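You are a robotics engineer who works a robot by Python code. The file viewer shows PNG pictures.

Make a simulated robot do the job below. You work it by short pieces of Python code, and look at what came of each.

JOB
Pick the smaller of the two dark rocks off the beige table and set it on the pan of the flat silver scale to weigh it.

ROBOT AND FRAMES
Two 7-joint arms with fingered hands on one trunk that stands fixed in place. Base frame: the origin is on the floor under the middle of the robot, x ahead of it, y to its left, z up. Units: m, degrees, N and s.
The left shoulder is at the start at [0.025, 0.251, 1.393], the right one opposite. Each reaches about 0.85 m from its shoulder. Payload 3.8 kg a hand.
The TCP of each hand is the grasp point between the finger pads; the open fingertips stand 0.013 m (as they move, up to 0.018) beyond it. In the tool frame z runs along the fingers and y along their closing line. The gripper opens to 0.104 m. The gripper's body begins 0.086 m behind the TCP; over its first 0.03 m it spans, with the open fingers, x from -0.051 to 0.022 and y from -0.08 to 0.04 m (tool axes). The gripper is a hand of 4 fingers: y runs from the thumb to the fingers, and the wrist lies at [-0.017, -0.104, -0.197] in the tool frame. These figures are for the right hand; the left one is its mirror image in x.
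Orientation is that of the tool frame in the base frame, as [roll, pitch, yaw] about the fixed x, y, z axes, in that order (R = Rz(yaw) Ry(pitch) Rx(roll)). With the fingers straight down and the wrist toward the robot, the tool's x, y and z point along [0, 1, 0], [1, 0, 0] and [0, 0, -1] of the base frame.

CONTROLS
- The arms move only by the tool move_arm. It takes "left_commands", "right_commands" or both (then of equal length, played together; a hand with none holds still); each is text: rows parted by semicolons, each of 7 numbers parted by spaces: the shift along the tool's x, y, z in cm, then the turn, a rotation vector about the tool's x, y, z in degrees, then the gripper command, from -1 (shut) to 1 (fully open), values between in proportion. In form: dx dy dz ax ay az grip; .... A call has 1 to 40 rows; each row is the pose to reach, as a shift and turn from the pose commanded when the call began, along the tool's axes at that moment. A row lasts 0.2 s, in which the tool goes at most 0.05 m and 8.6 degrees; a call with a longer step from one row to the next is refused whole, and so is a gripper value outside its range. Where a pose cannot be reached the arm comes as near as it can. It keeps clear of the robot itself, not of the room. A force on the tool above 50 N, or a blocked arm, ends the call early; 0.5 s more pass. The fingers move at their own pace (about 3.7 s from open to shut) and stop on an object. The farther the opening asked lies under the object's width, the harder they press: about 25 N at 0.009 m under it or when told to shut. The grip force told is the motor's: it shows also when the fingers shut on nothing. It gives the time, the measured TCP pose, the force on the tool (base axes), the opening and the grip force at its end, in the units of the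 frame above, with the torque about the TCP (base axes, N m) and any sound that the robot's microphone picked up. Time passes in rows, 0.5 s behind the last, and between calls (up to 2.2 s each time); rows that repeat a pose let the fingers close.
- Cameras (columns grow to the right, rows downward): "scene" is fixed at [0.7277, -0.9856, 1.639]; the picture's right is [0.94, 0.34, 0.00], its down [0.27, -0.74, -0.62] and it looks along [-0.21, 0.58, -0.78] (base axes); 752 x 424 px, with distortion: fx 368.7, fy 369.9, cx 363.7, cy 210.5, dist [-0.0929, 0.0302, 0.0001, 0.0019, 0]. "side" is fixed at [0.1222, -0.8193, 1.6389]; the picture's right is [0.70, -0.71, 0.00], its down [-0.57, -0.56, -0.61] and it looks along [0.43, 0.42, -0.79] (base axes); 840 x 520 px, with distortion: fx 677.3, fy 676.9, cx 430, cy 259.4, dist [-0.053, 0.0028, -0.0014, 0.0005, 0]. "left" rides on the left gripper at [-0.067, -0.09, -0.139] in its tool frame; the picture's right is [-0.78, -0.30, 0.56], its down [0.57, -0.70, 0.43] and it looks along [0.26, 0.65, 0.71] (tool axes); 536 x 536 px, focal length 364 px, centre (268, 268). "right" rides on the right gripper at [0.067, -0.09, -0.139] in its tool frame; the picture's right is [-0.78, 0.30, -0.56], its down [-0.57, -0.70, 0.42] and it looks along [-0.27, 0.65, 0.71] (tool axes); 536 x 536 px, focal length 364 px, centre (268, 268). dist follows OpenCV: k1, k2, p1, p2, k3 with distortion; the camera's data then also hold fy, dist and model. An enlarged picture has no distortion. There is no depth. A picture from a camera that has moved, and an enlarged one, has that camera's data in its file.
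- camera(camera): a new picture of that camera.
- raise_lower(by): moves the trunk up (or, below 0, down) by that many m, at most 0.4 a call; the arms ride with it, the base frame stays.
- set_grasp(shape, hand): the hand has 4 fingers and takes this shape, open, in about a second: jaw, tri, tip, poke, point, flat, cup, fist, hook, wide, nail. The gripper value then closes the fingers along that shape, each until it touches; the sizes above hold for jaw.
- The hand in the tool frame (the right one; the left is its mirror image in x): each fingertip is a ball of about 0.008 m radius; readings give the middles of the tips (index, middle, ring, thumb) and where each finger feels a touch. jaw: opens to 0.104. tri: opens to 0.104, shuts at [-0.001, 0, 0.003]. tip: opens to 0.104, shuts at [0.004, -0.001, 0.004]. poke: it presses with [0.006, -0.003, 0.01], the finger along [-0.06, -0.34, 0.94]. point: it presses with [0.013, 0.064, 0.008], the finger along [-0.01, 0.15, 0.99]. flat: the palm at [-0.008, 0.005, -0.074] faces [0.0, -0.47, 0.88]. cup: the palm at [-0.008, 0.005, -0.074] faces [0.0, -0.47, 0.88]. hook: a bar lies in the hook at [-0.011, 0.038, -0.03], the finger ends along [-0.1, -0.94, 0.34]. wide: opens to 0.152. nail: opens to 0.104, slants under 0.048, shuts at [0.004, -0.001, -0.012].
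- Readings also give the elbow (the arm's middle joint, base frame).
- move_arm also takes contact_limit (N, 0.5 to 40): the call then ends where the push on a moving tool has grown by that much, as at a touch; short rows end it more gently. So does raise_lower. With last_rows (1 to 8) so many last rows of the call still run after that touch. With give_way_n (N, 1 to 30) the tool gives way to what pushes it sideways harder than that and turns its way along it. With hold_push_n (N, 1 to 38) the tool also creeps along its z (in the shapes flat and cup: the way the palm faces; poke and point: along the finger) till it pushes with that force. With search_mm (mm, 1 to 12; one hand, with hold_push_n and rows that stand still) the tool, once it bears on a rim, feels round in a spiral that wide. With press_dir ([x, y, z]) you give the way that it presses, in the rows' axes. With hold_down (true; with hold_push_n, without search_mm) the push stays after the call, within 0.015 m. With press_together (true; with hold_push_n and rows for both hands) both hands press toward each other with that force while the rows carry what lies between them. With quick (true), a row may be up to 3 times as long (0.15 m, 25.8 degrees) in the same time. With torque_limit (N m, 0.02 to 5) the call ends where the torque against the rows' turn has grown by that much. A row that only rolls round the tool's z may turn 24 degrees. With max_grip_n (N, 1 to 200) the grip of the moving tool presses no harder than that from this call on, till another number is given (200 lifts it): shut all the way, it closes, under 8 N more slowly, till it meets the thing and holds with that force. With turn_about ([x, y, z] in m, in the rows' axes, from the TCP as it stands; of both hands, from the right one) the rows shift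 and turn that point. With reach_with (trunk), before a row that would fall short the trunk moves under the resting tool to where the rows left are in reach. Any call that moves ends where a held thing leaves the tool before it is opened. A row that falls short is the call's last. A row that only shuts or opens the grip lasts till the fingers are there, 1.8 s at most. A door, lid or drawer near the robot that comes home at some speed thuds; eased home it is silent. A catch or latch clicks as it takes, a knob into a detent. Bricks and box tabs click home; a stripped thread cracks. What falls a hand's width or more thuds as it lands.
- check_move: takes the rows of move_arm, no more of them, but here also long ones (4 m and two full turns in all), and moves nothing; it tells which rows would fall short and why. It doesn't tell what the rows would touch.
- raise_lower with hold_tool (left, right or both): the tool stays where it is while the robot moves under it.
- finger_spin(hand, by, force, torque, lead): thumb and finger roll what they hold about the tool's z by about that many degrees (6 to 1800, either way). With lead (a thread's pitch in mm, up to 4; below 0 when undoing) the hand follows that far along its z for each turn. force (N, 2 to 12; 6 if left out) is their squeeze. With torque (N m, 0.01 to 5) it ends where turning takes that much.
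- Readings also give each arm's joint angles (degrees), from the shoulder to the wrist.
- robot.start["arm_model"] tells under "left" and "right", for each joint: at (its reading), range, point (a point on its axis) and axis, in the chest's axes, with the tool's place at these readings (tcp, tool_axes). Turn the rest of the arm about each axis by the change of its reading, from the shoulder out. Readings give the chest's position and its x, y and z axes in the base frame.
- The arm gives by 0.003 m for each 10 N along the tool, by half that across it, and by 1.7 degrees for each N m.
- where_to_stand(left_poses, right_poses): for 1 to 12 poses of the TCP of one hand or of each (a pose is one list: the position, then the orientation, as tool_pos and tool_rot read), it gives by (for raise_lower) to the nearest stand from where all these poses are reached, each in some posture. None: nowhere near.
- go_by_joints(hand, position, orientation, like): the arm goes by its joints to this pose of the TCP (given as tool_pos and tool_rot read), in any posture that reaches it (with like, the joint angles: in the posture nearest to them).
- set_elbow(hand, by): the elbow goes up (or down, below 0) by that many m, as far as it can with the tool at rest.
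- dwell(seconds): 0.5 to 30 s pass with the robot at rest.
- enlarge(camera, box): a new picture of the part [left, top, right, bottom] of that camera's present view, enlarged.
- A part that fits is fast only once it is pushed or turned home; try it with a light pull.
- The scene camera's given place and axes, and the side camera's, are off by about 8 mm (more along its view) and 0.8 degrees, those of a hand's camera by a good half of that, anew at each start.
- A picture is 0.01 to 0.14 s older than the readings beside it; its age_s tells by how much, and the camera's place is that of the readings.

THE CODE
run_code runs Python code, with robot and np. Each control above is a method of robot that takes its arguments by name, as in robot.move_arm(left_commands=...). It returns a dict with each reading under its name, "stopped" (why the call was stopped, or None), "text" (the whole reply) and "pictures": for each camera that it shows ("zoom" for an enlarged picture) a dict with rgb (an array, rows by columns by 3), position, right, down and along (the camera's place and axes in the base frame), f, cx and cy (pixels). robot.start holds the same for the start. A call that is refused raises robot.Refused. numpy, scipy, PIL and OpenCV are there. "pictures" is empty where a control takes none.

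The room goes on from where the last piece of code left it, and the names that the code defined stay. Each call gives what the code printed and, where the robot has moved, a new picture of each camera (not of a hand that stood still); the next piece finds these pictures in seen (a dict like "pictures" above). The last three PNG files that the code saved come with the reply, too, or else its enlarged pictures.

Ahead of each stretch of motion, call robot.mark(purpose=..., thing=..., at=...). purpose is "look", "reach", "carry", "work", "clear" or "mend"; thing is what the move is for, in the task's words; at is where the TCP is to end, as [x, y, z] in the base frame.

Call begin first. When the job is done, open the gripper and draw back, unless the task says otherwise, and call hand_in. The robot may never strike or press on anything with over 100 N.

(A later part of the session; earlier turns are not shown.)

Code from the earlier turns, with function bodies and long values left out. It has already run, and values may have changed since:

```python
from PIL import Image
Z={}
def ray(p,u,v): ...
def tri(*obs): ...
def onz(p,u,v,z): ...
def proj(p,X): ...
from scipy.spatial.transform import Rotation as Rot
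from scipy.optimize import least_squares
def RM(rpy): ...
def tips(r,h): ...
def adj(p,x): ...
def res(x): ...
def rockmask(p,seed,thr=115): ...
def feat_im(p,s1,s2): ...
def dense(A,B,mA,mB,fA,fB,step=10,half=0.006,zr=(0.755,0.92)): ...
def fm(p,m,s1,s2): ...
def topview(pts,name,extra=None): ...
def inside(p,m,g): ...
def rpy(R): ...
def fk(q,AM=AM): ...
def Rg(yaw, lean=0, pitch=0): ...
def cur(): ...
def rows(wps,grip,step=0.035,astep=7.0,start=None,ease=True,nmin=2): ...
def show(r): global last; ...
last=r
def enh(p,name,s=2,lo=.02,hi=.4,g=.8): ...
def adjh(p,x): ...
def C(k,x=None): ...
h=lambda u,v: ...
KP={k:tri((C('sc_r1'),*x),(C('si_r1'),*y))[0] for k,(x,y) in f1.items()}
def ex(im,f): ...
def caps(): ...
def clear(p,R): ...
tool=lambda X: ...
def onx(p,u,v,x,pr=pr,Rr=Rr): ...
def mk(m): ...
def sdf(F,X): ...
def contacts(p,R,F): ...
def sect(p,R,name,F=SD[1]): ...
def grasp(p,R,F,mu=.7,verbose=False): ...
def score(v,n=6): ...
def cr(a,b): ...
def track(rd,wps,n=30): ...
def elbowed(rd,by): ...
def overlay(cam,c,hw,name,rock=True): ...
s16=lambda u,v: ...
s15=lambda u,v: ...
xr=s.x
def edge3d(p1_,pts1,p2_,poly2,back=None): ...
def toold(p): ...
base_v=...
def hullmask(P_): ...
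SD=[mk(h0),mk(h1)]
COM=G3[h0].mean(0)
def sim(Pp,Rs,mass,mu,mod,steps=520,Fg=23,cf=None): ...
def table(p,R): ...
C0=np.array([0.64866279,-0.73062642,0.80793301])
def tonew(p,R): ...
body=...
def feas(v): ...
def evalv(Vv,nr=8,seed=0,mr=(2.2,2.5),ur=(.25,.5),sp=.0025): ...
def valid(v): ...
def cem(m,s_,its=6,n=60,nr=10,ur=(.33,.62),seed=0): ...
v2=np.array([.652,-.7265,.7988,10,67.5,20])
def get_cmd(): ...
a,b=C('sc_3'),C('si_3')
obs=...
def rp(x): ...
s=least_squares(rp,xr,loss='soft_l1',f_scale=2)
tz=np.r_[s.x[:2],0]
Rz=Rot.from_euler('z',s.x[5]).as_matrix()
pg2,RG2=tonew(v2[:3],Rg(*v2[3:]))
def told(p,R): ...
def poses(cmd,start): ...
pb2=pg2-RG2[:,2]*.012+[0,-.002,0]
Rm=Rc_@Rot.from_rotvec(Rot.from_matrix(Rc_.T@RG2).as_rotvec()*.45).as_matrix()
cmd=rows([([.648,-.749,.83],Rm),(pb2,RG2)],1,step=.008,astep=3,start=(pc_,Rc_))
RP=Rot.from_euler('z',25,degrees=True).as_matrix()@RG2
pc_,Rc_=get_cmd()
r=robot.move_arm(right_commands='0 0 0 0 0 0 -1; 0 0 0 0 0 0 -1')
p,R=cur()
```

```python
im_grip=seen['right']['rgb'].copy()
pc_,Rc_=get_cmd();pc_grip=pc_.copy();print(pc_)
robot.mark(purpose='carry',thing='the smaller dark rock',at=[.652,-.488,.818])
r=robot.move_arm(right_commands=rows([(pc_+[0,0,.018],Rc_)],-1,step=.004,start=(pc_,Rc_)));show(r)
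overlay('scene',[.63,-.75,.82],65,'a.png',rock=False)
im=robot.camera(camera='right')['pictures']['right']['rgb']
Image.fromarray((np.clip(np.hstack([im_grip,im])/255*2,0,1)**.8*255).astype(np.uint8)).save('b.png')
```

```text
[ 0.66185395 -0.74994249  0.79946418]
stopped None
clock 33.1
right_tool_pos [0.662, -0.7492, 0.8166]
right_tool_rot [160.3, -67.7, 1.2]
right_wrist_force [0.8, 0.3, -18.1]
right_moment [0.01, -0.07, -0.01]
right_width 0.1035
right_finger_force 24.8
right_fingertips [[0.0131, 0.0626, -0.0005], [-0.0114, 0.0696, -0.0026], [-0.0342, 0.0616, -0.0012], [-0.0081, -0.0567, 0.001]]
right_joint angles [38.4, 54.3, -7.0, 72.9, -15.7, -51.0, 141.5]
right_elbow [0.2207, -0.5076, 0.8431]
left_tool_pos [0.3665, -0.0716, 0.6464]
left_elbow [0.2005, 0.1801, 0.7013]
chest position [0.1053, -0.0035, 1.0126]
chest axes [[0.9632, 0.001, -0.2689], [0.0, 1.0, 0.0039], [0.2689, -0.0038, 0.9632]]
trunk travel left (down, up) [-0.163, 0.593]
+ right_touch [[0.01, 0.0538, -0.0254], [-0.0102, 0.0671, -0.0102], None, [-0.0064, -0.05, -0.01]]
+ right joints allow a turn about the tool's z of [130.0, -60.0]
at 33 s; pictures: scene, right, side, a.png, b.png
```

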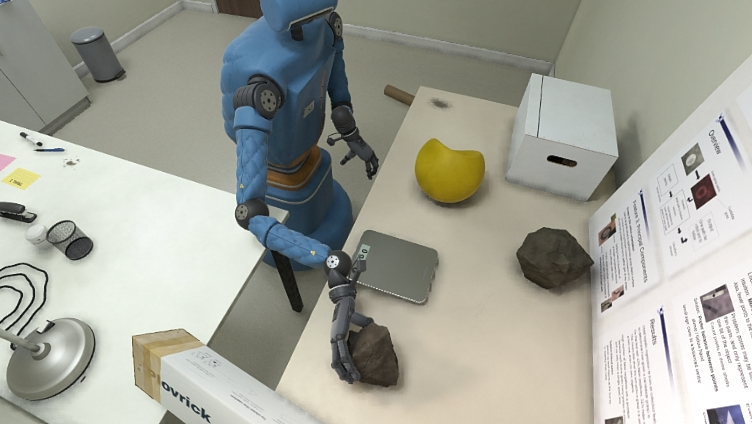

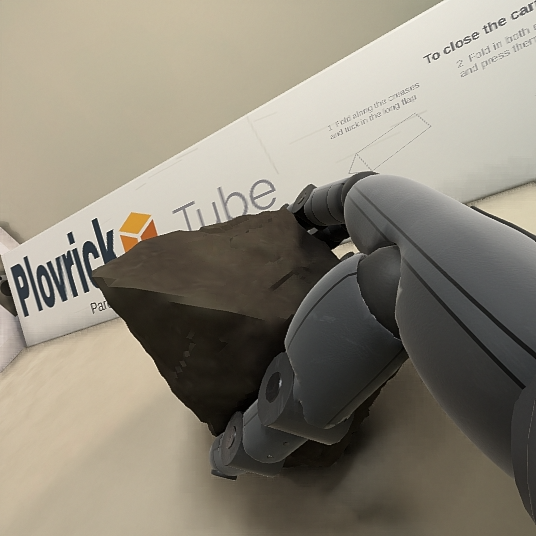

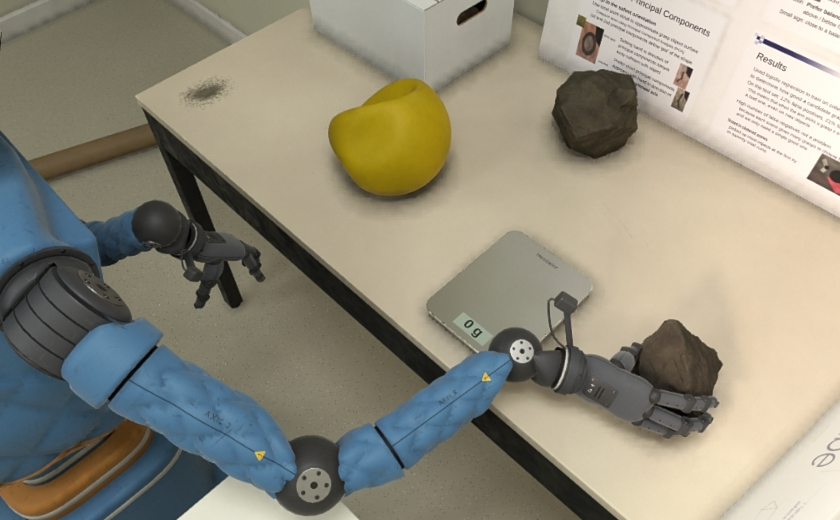

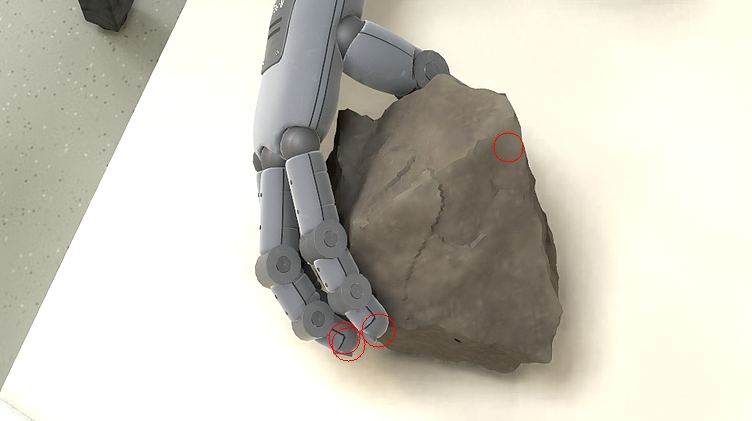

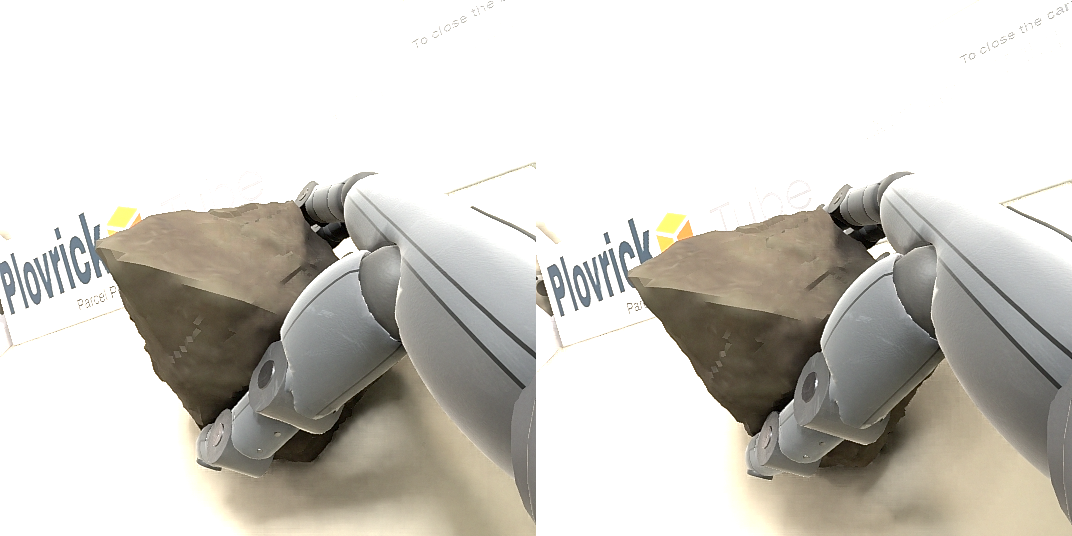

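```python
Z['sc_4']=robot.enlarge(camera='scene',box=[320,305,420,405])['pictures']['zoom']
Z['si_4']=robot.enlarge(camera='side',box=[600,305,740,435])['pictures']['zoom']
enh(Z['sc_4'],'a.png',hi=.6,s=1.6);enh(Z['si_4'],'b.png',hi=.6,s=1.5)
```

```text
at 33 s; pictures: a.png, b.png
```

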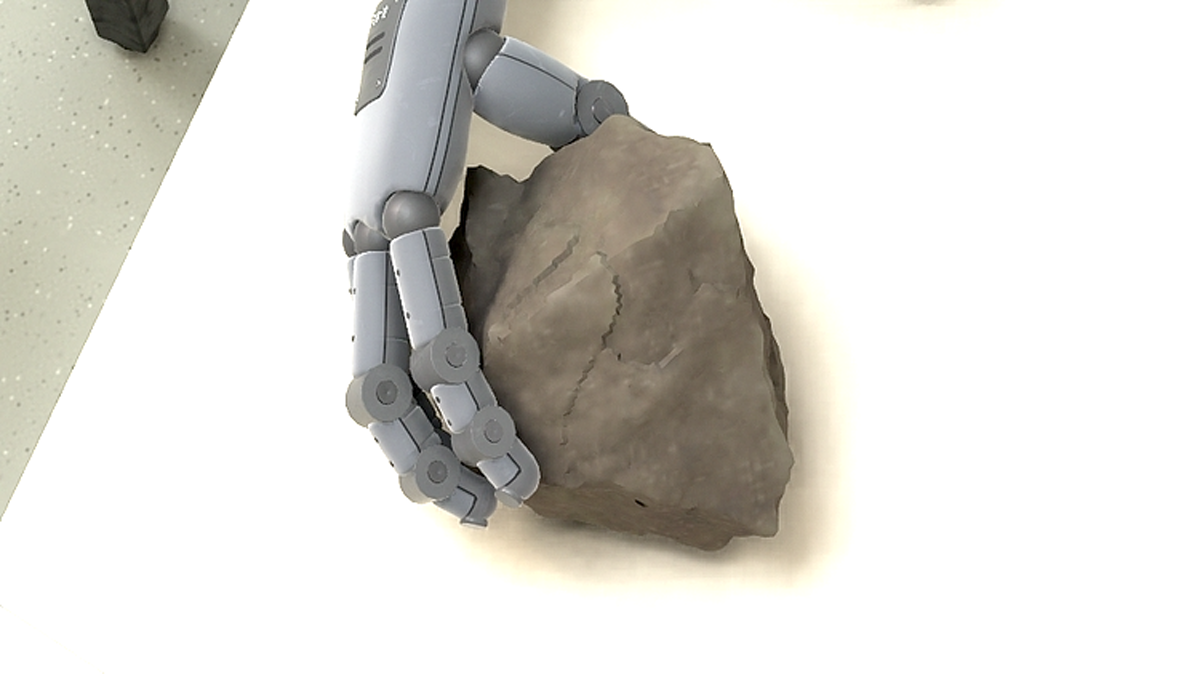

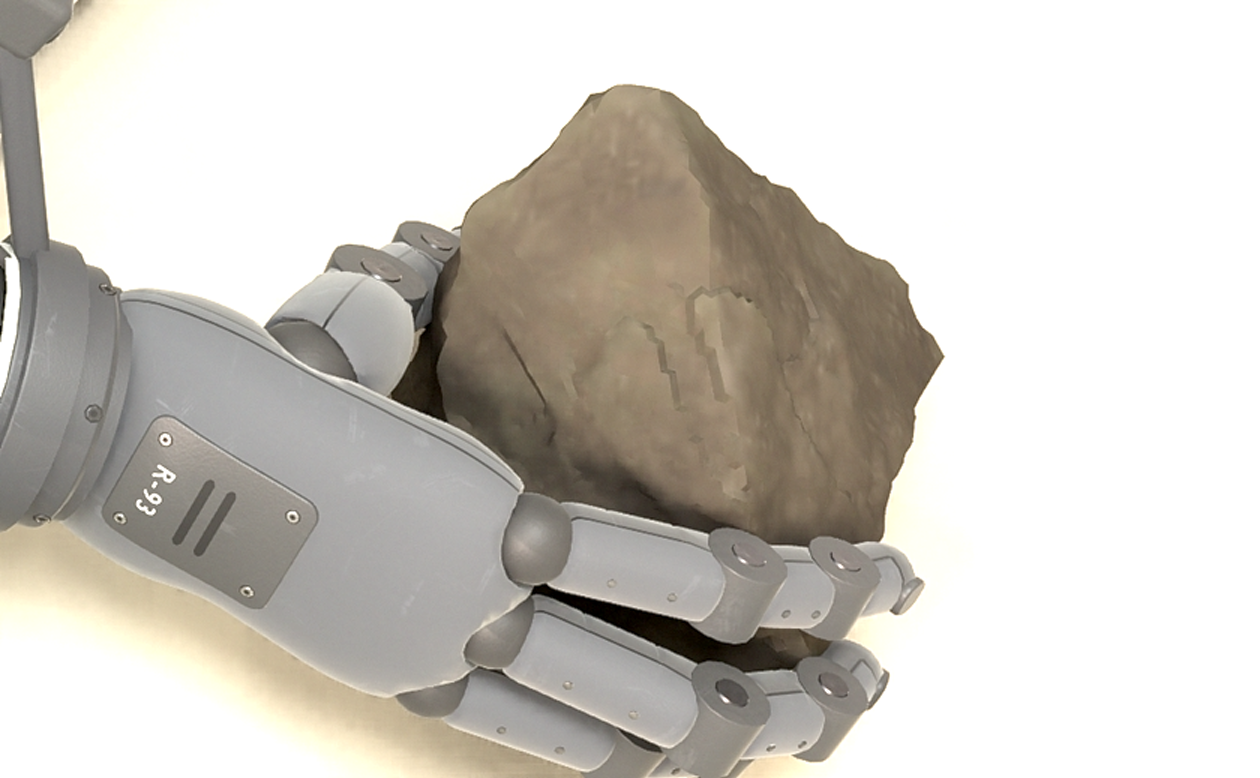

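```python
a,b=C('sc_4'),C('si_4')
Fp={'cR':KP['cornerR'],'tri':np.array([.642,-.6855,.8785]),'ce':np.array([.6485,-.7737,.8318]),'cj':np.array([.6508,-.7474,.8515]),'ck':np.array([.6308,-.7267,.8649]),'c2':np.array([.623,-.7457,.857]),'thin':np.array([.6101,-.7024,.8407]),'sp':np.array([.5802,-.7086,.8151])}
def fitrock(ob):
    global obs;obs=[(Fp[k],p,uv) for k,p,uv in ob]
    s=least_squares(rp,xr,loss='soft_l1',f_scale=2);R=Rot.from_rotvec(s.x[3:]).as_matrix()
    W=C0+s.x[:3]+(base_v-C0)@R.T
    print(s.x[:3].round(4),rpy(R).round(1),np.abs(s.fun).max().round(1));print('lowest',W[np.argsort(W[:,2])[:6]].round(3).tolist());return s.x
x4=fitrock([('cR',a,s16(777,535)),('cR',b,s15(944,355)),('tri',b,s15(594,113)),('ce',a,s16(564,444)),('ce',b,s15(846,498)),('cj',a,s16(619,358)),('cj',b,s15(793,358)),('ck',b,s15(690,303)),('c2',b,s15(722,398)),('c2',a,s16(538,305)),('thin',b,s15(504,331)),('sp',a,s16(467,168))])
```

```text
[ 0.0088 -0.0181  0.0091] [ 0.6  8.9 -7.1] 4.5
lowest [[0.693, -0.774, 0.763], [0.651, -0.795, 0.769], [0.646, -0.716, 0.772], [0.65, -0.8, 0.773], [0.71, -0.791, 0.775], [0.601, -0.756, 0.778]]
at 33 s; pictures: none, as the robot has not moved
```

```python
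im_l1=robot.camera(camera='right')['pictures']['right']['rgb'].copy();r_l1=last
pc_,Rc_=get_cmd()
RL=Rot.from_rotvec(np.array([.15,.99,0])*-6,degrees=True).as_matrix()@Rc_
RZ=lambda d:Rot.from_euler('z',d,degrees=True).as_matrix()
Rh=Rot.from_rotvec(np.array([.15,.99,0])*-4,degrees=True).as_matrix()@Rc_
r=robot.move_arm(right_commands=rows([(pc_+[0,.003,.015],Rh),([.661,-.715,.849],RZ(3)@RL)],-1,step=.008,astep=2,start=(pc_,Rc_)));show(r)
im=robot.camera(camera='right')['pictures']['right']['rgb']
Image.fromarray((np.clip(np.hstack([im_l1,im])/255*2,0,1)**.8*255).astype(np.uint8)).save('c.png')
Z['sc_5']=robot.enlarge(camera='scene',box=[325,285,425,385])['pictures']['zoom']
Z['si_5']=robot.enlarge(camera='side',box=[590,280,730,410])['pictures']['zoom']
enh(Z['sc_5'],'a.png',hi=.6,s=1.6);enh(Z['si_5'],'b.png',hi=.6,s=1.5)
```

```text
stopped None
clock 35.2
right_tool_pos [0.6616, -0.7155, 0.8496]
right_tool_rot [157.3, -73.1, 7.1]
right_wrist_force [0.7, 0.7, -17.8]
right_moment [0.09, -0.09, 0.01]
right_width 0.1029
right_finger_force 25.2
right_fingertips [[0.0117, 0.0583, 0.0001], [-0.0102, 0.0663, 0.0001], [-0.036, 0.0687, -0.0043], [-0.0081, -0.0539, 0.0007]]
right_joint angles [33.0, 55.5, -3.5, 83.2, -16.3, -53.2, 145.2]
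right_elbow [0.2024, -0.5153, 0.8424]
left_tool_pos [0.3665, -0.0715, 0.6463]
left_elbow [0.2005, 0.1801, 0.7013]
chest position [0.1046, -0.003, 1.012]
chest axes [[0.9629, 0.0011, -0.2698], [0.0, 1.0, 0.004], [0.2698, -0.0038, 0.9629]]
trunk travel left (down, up) [-0.163, 0.593]
+ right_touch [[0.0101, 0.0509, -0.0258], [-0.0138, 0.0603, -0.0005], [-0.0327, 0.064, -0.0055], [-0.0074, -0.0486, -0.0068]]
+ right joints allow a turn about the tool's z of [180.0, -60.0]
at 35 s; pictures: scene, right, side, c.png, a.png, b.png
```

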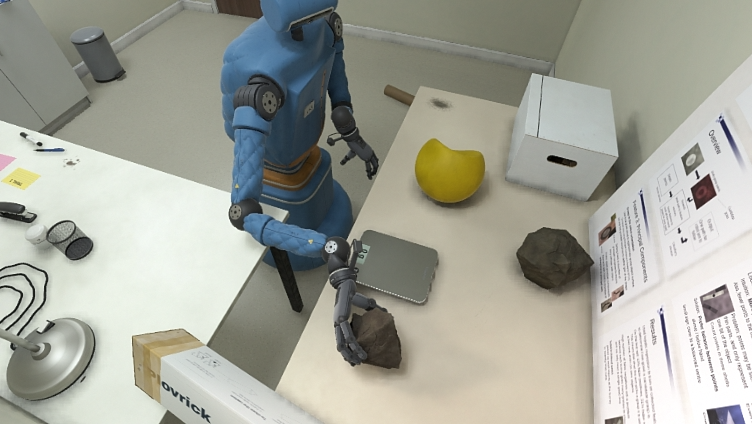

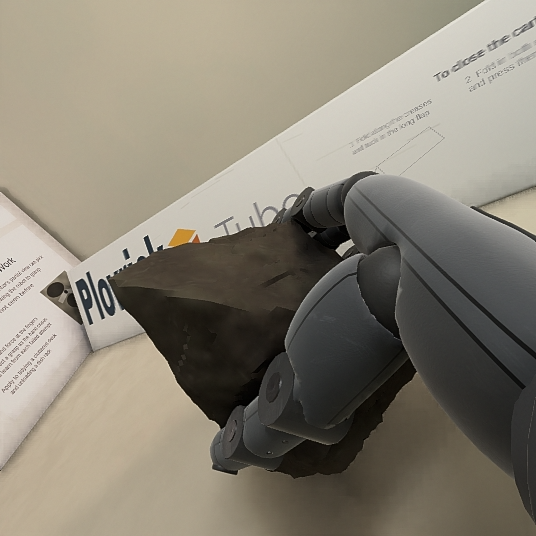

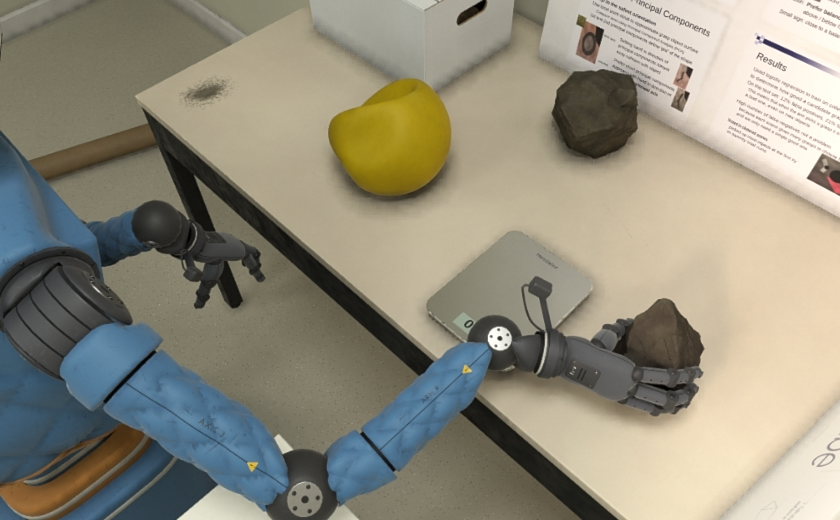

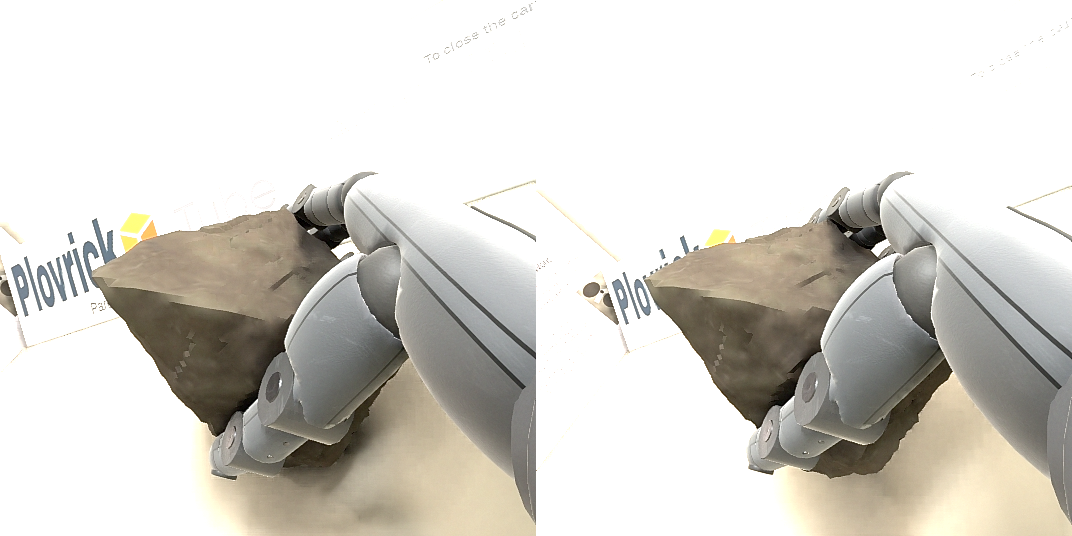

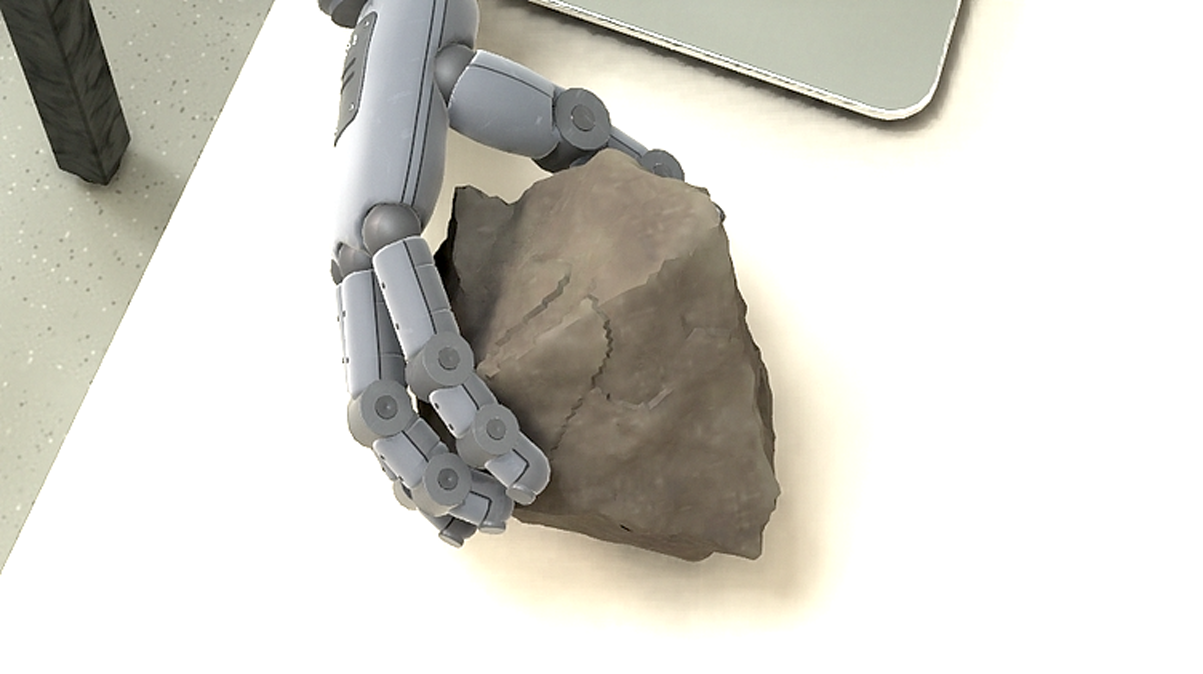

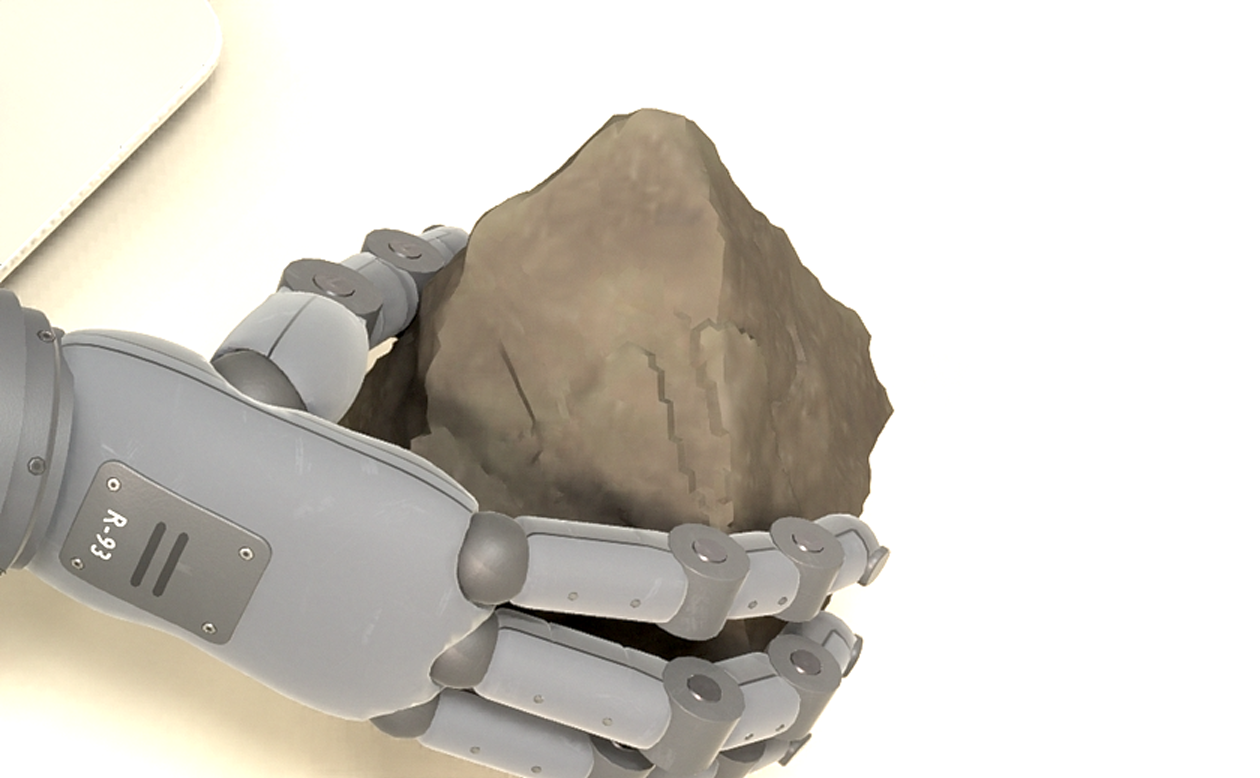

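```python
a,b=C('sc_5'),C('si_5')
x5=fitrock([('cR',a,s16(760,558)),('cR',b,s15(893,410)),('tri',b,s15(615,129)),('cj',a,s16(607,395)),('ck',b,s15(693,335)),('c2',b,s15(720,433)),('c2',a,s16(529,348)),('thin',b,s15(499,342)),('sp',a,s16(456,187))])
pn=robot.camera(camera='right')['pictures']['right'];print(pn['position'],seen['right']['position'])
Image.fromarray((np.clip(np.hstack([im,pn['rgb']])/255*2,0,1)**.8*255).astype(np.uint8)).save('c.png')
Z['sc_6']=robot.enlarge(camera='scene',box=[325,285,425,385])['pictures']['zoom']
Z['si_6']=robot.enlarge(camera='side',box=[590,280,730,410])['pictures']['zoom']
enh(Z['sc_6'],'a.png',hi=.6,s=1.6);enh(Z['si_6'],'b.png',hi=.6,s=1.5)
R5=Rot.from_rotvec(x5[3:]).as_matrix();p,R=cur()
for t in last['right_touch']: print((R5.T@(p+R@t-C0-x5[:3])+C0).round(4))
```

```text
[0.0048 0.0119 0.0327] [ 8.1 13.9 -6.6] 4.0
lowest [[0.685, -0.737, 0.781], [0.642, -0.758, 0.788], [0.702, -0.755, 0.79], [0.642, -0.763, 0.791], [0.639, -0.68, 0.802], [0.594, -0.72, 0.805]]
[ 0.5733 -0.5888  0.9422] [ 0.5733 -0.5888  0.9422]
[ 0.6207 -0.7676  0.8387]
[ 0.643  -0.7859  0.8172]
[ 0.6367 -0.7926  0.7995]
[ 0.6549 -0.6786  0.8003]
at 35 s; pictures: c.png, a.png, b.png
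```

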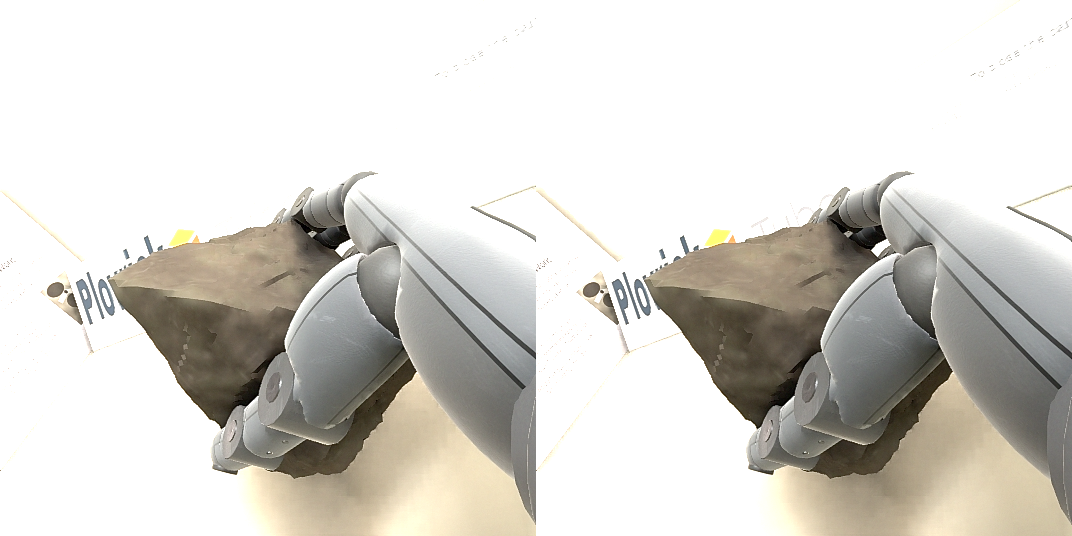

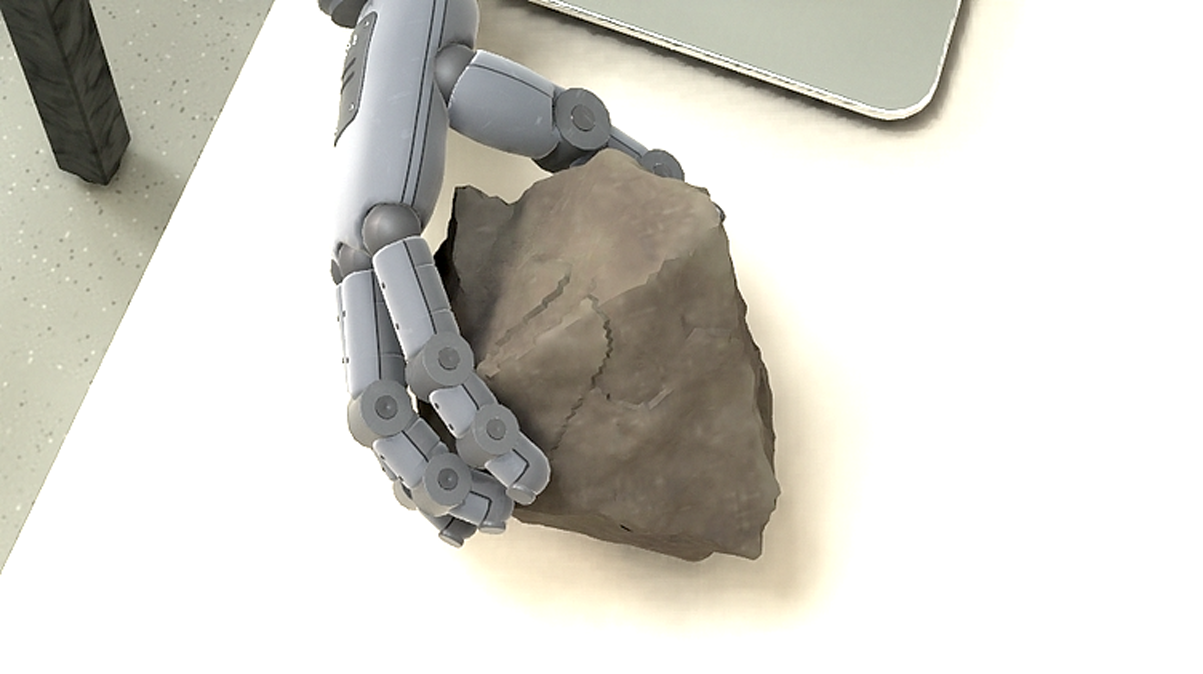

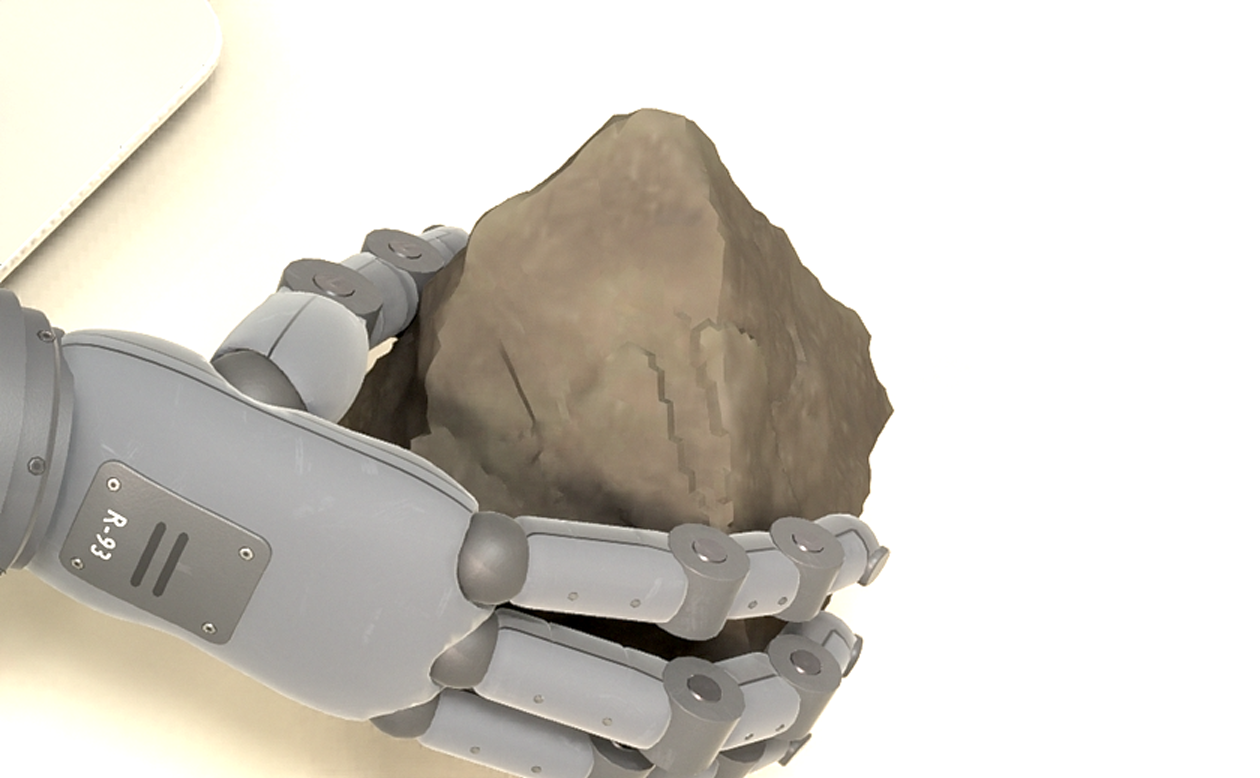

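```python
im_l2=pn['rgb'].copy();r_l2=last
pc_,Rc_=get_cmd()
RX=lambda d:Rot.from_euler('x',d,degrees=True).as_matrix()
R6=RZ(3)@RX(10)@Rc_
track(last,[([.661,-.685,.849],R6),([.655,-.49,.868],RZ(17)@R6),([.655,-.49,.83],RZ(20)@RX(-5)@Rc_)],n=8)
r=robot.move_arm(right_commands=rows([([.661,-.685,.848],R6)],-1,step=.009,astep=2.6,start=(pc_,Rc_)));show(r)
im=robot.camera(camera='right')['pictures']['right']['rgb']
Image.fromarray((np.clip(np.hstack([im_l2,im])/255*2,0,1)**.8*255).astype(np.uint8)).save('c.png')
```

```text
[ 32.  56.  -2.  88.  -4. -57. 142.] elbow [ 0.201 -0.518  0.843] wrist [ 0.494 -0.546  0.899]
[ 27.  54.  -6. 116.  -2. -69. 141.] elbow [ 0.19  -0.509  0.824] wrist [ 0.454 -0.406  0.918]
[ 21.  50. -10. 112. -27. -59. 147.] elbow [ 0.171 -0.493  0.799] wrist [ 0.452 -0.399  0.84 ]
stopped None
clock 36.6
right_tool_pos [0.6627, -0.6845, 0.8478]
right_tool_rot [-170.4, -71.5, -20.9]
right_wrist_force [-0.2, 0.0, -18.2]
right_moment [0.03, -0.09, 0.04]
right_width 0.1022
right_finger_force 24.7
right_fingertips [[0.0117, 0.0583, 0.0001], [-0.0102, 0.0663, 0.0001], [-0.0362, 0.0686, -0.0045], [-0.0077, -0.0533, 0.0019]]
right_joint angles [31.7, 56.4, -1.5, 89.3, -3.5, -57.9, 142.0]
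right_elbow [0.198, -0.5224, 0.8438]
left_tool_pos [0.3665, -0.0714, 0.6461]
left_elbow [0.2005, 0.1801, 0.7013]
chest position [0.1045, -0.0029, 1.0122]
chest axes [[0.963, 0.001, -0.2695], [0.0, 1.0, 0.0038], [0.2695, -0.0037, 0.963]]
trunk travel left (down, up) [-0.163, 0.593]
+ right_touch [[0.0106, 0.0515, -0.0247], [-0.0147, 0.0607, -0.0017], [-0.0328, 0.0643, -0.0066], [-0.0064, -0.0471, -0.0063]]
+ right joints allow a turn about the tool's z of [170.0, -70.0]
at 37 s; pictures: scene, right, side, c.png
```

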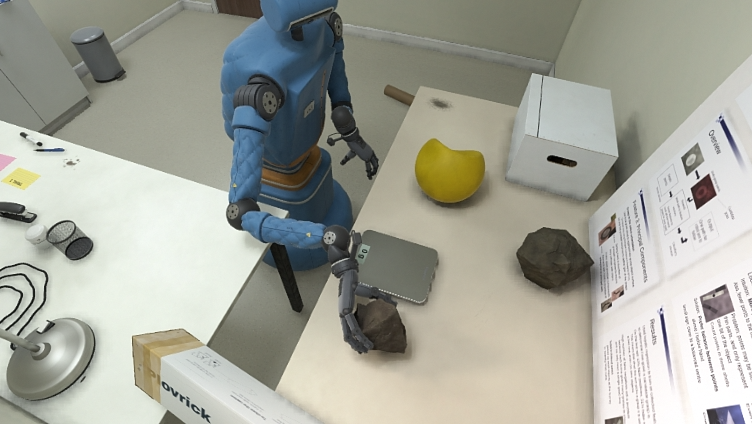

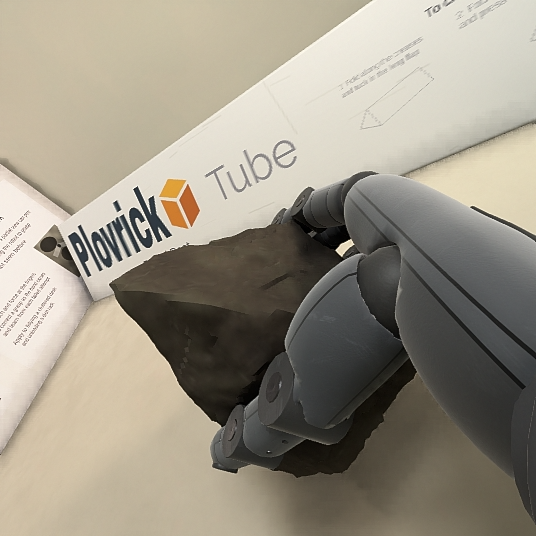

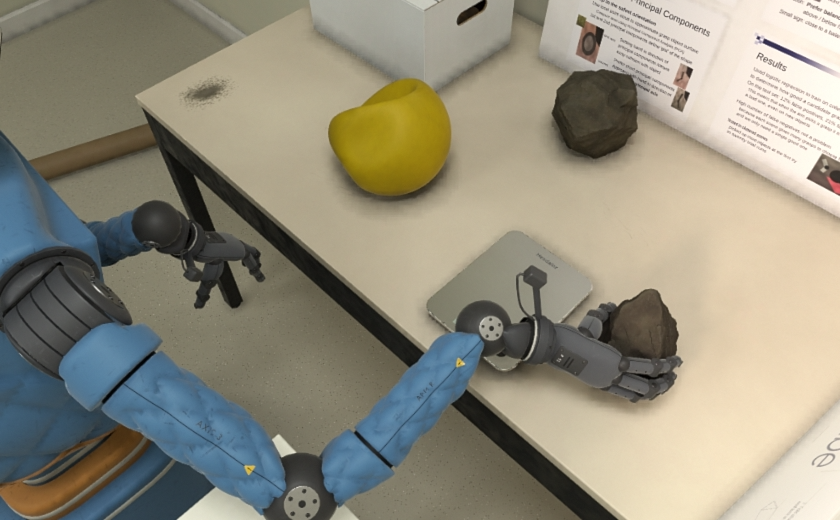

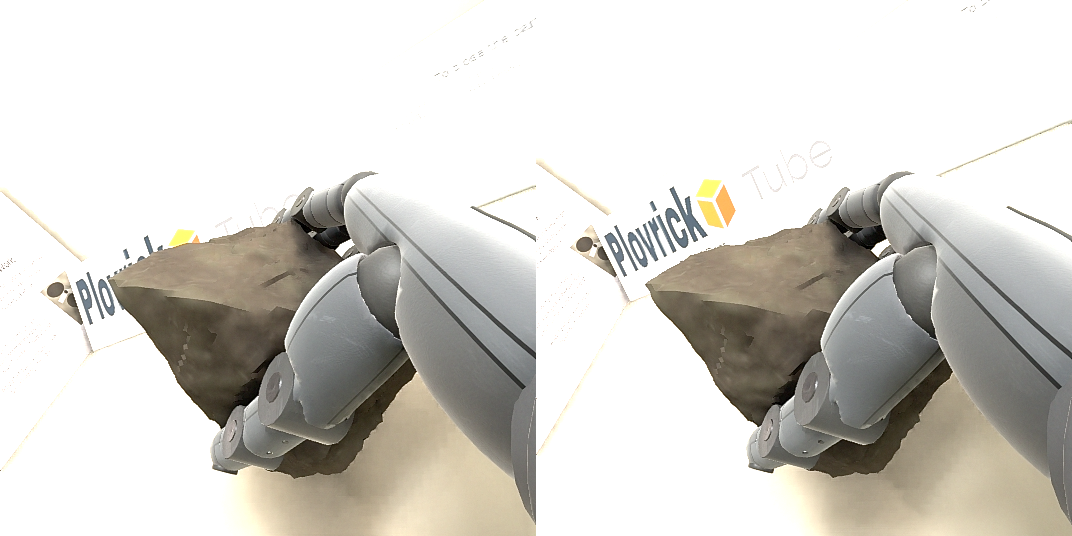

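```python
p5,Rh5=np.array(r_l2['right_tool_pos']),RM(r_l2['right_tool_rot'])
inh_=lambda X:(C0+x5[:3]+(np.atleast_2d(X)-C0)@R5.T-p5)@Rh5
Vh=inh_(base_v);Ch=inh_(COM)[0];Rrh=Rh5.T@R5
pc_,Rc_=get_cmd()
def rep(p,R):
    W=p+Vh@R.T;X=p+body[:,:3]@R.T
    print('tcp',p.round(3),'rock rpy',rpy(R@Rrh).round(),'com',(p+R@Ch).round(3),'low',W[W[:,2].argmin()].round(3),'body',(X[:4,2]-body[:4,3]).round(3),X[1,:2].round(3),'ring',(p+np.array([[-.035,.027,-.082],[-.036,.0686,-.0045]])@R.T).round(3).tolist())
rep(pc_,Rc_)
RA=RZ(14)@Rc_                      # carry orientation at the pan
RB=RZ(17)@RX(4)@Rh5                # at first touch
RF=RZ(17)@RX(-3)@Rh5               # final
yawf=rpy(RF@Rrh)[2]
mid_r=np.array([.645,-.731,.809]);mid_h=inh_(mid_r)[0]
fin=lambda X:np.array([.648,-.492,COM[2]+.0195])+(X-COM)@RZ(yawf).T
pF=fin(mid_r)-RF@mid_h
piv=np.array([.695,-.752,.761]);pB=fin(piv)-RB@inh_(piv)[0]
pA=pB+[0,0,.017]
rep(pA,RA);rep(pB,RB);rep(pF,RF)
print(fin(base_v).min(0),fin(base_v).max(0))
track(last,[(pA,RA),(pB,RB),(pF,RF)],n=8)
cmd=rows([([.662,-.668,.866],RZ(1)@Rc_),([.660,-.59,.872],RZ(7)@Rc_),(pA,RA)],-1,step=.018,astep=3,start=(pc_,Rc_))
for p,R in poses(cmd,(pc_,Rc_)): W=p+Vh@R.T;print(p.round(3),W[:,2].min().round(3),W[:,1].max().round(3))
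print(robot.check_move(right_commands=cmd)['text'])
```

```text
tcp [ 0.661 -0.685  0.848] rock rpy [18. 14. -1.] com [ 0.65  -0.689  0.841] low [ 0.685 -0.694  0.777] body [0.858 0.839 0.834 0.828] [ 0.535 -0.597] ring [[0.568, -0.693, 0.838], [0.632, -0.748, 0.811]]
tcp [ 0.673 -0.495  0.867] rock rpy [18. 14. 13.] com [ 0.664 -0.501  0.86 ] low [ 0.699 -0.497  0.796] body [0.877 0.858 0.853 0.847] [ 0.53 -0.44] ring [[0.586, -0.525, 0.857], [0.661, -0.562, 0.83]]
tcp [ 0.673 -0.495  0.85 ] rock rpy [12. 14. 11.] com [ 0.664 -0.501  0.843] low [ 0.7   -0.504  0.78 ] body [0.845 0.832 0.83  0.828] [ 0.529 -0.438] ring [[0.586, -0.526, 0.841], [0.662, -0.565, 0.82]]
tcp [ 0.657 -0.485  0.835] rock rpy [ 5. 14. 10.] com [ 0.648 -0.492  0.829] low [ 0.687 -0.502  0.769] body [0.812 0.805 0.808 0.81 ] [ 0.512 -0.426] ring [[0.57, -0.517, 0.827], [0.646, -0.558, 0.813]]
[ 0.5801784  -0.55519547  0.7805    ] [ 0.72797434 -0.43249585  0.9065    ]
[ 33.  50. -10. 112.  -5. -71. 140.] elbow [ 0.212 -0.496  0.816] wrist [ 0.477 -0.4    0.917]
[ 30.  50. -11. 111. -14. -67. 142.] elbow [ 0.203 -0.493  0.808] wrist [ 0.476 -0.397  0.886]
[ 25.  49. -13. 112. -25. -65. 145.] elbow [ 0.185 -0.49   0.799] wrist [ 0.459 -0.384  0.852]
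[ 0.662 -0.679  0.857] 0.787 -0.623
[ 0.662 -0.671  0.865] 0.795 -0.614
[ 0.661 -0.659  0.867] 0.797 -0.603
[ 0.66  -0.645  0.869] 0.798 -0.59
[ 0.659 -0.628  0.87 ] 0.8 -0.574
[ 0.659 -0.611  0.871] 0.801 -0.557
[ 0.66  -0.593  0.872] 0.801 -0.541
[ 0.662 -0.577  0.872] 0.801 -0.525
[ 0.664 -0.56   0.872] 0.801 -0.509
[ 0.666 -0.545  0.871] 0.8 -0.494
[ 0.668 -0.53   0.87 ] 0.799 -0.479
[ 0.67  -0.517  0.869] 0.798 -0.466
[ 0.672 -0.505  0.868] 0.797 -0.454
[ 0.673 -0.495  0.867] 0.796 -0.444
every row is in reach
right fingertips at the last pose, as now bent (base frame): [[0.68, -0.554, 0.875], [0.673, -0.56, 0.853], [0.661, -0.562, 0.831], [0.67, -0.441, 0.862]]
at 37 s; pictures: scene, side
```

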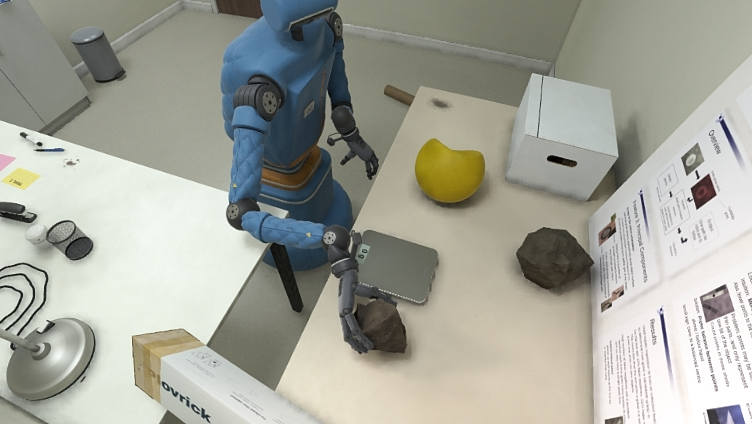

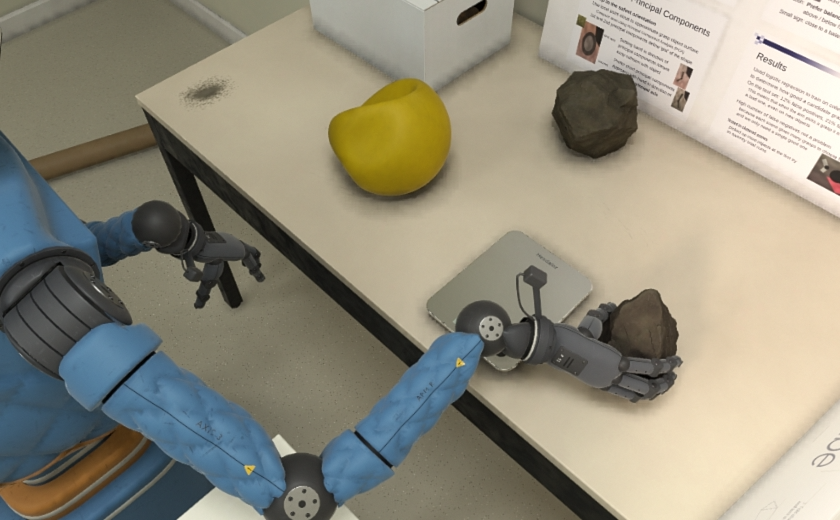

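```python
print('white corner',tri((C('sc_0'),288,210),(C('si_0'),280,435)))
sh=np.array([-.004,0,0]);pA=pA+sh;pB=pB+sh;pF=pF+sh
robot.mark(purpose='carry',thing='the smaller dark rock',at=[float(v) for v in pF])
im_l3=im.copy()
cmd=rows([([.662,-.666,.865],RZ(1)@Rc_),([.663,-.59,.872],RZ(7)@Rc_),(pA,RA)],-1,step=.017,astep=3,start=(pc_,Rc_))
r=robot.move_arm(right_commands=cmd);show(r)
im=robot.camera(camera='right')['pictures']['right']['rgb']
Image.fromarray((np.clip(np.hstack([im_l3,im])/255*2,0,1)**.8*255).astype(np.uint8)).save('c.png')
overlay('scene',[.63,-.5,.82],75,'a.png',rock=False)
```

```text
white corner (array([ 0.2474, -0.3866,  0.72  ]), [0.0027, 0.0027])
stopped None
clock 39.8
right_tool_pos [0.6656, -0.5004, 0.8823]
right_tool_rot [-179.9, -72.6, 0.9]
right_wrist_force [-3.7, -6.7, 7.3]
right_moment [-1.47, 0.02, -0.59]
right_width 0.048
right_finger_force 25.2
right_fingertips [[0.0093, 0.0226, 0.0029], [-0.0113, 0.0459, 0.0057], [-0.0356, 0.0661, -0.0042], [-0.0122, -0.0357, 0.0019]]
right_joint angles [33.2, 51.6, -9.9, 113.8, -7.2, -72.8, 139.1]
right_elbow [0.21, -0.5015, 0.8214]
left_tool_pos [0.3651, -0.0704, 0.6457]
left_elbow [0.1992, 0.1802, 0.7032]
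chest position [0.1013, -0.0029, 1.0124]
chest axes [[0.9639, 0.0001, -0.2663], [0.0003, 1.0, 0.0018], [0.2663, -0.0018, 0.9639]]
trunk travel left (down, up) [-0.163, 0.593]
+ right_touch [[0.0053, 0.0203, 0.0053], [-0.0147, 0.0457, 0.0098], [-0.0383, 0.0621, -0.0024], [-0.012, -0.0309, 0.0001]]
+ right joints allow a turn about the tool's z of [110.0, -110.0]
at 40 s; pictures: scene, right, side, c.png, a.png
```

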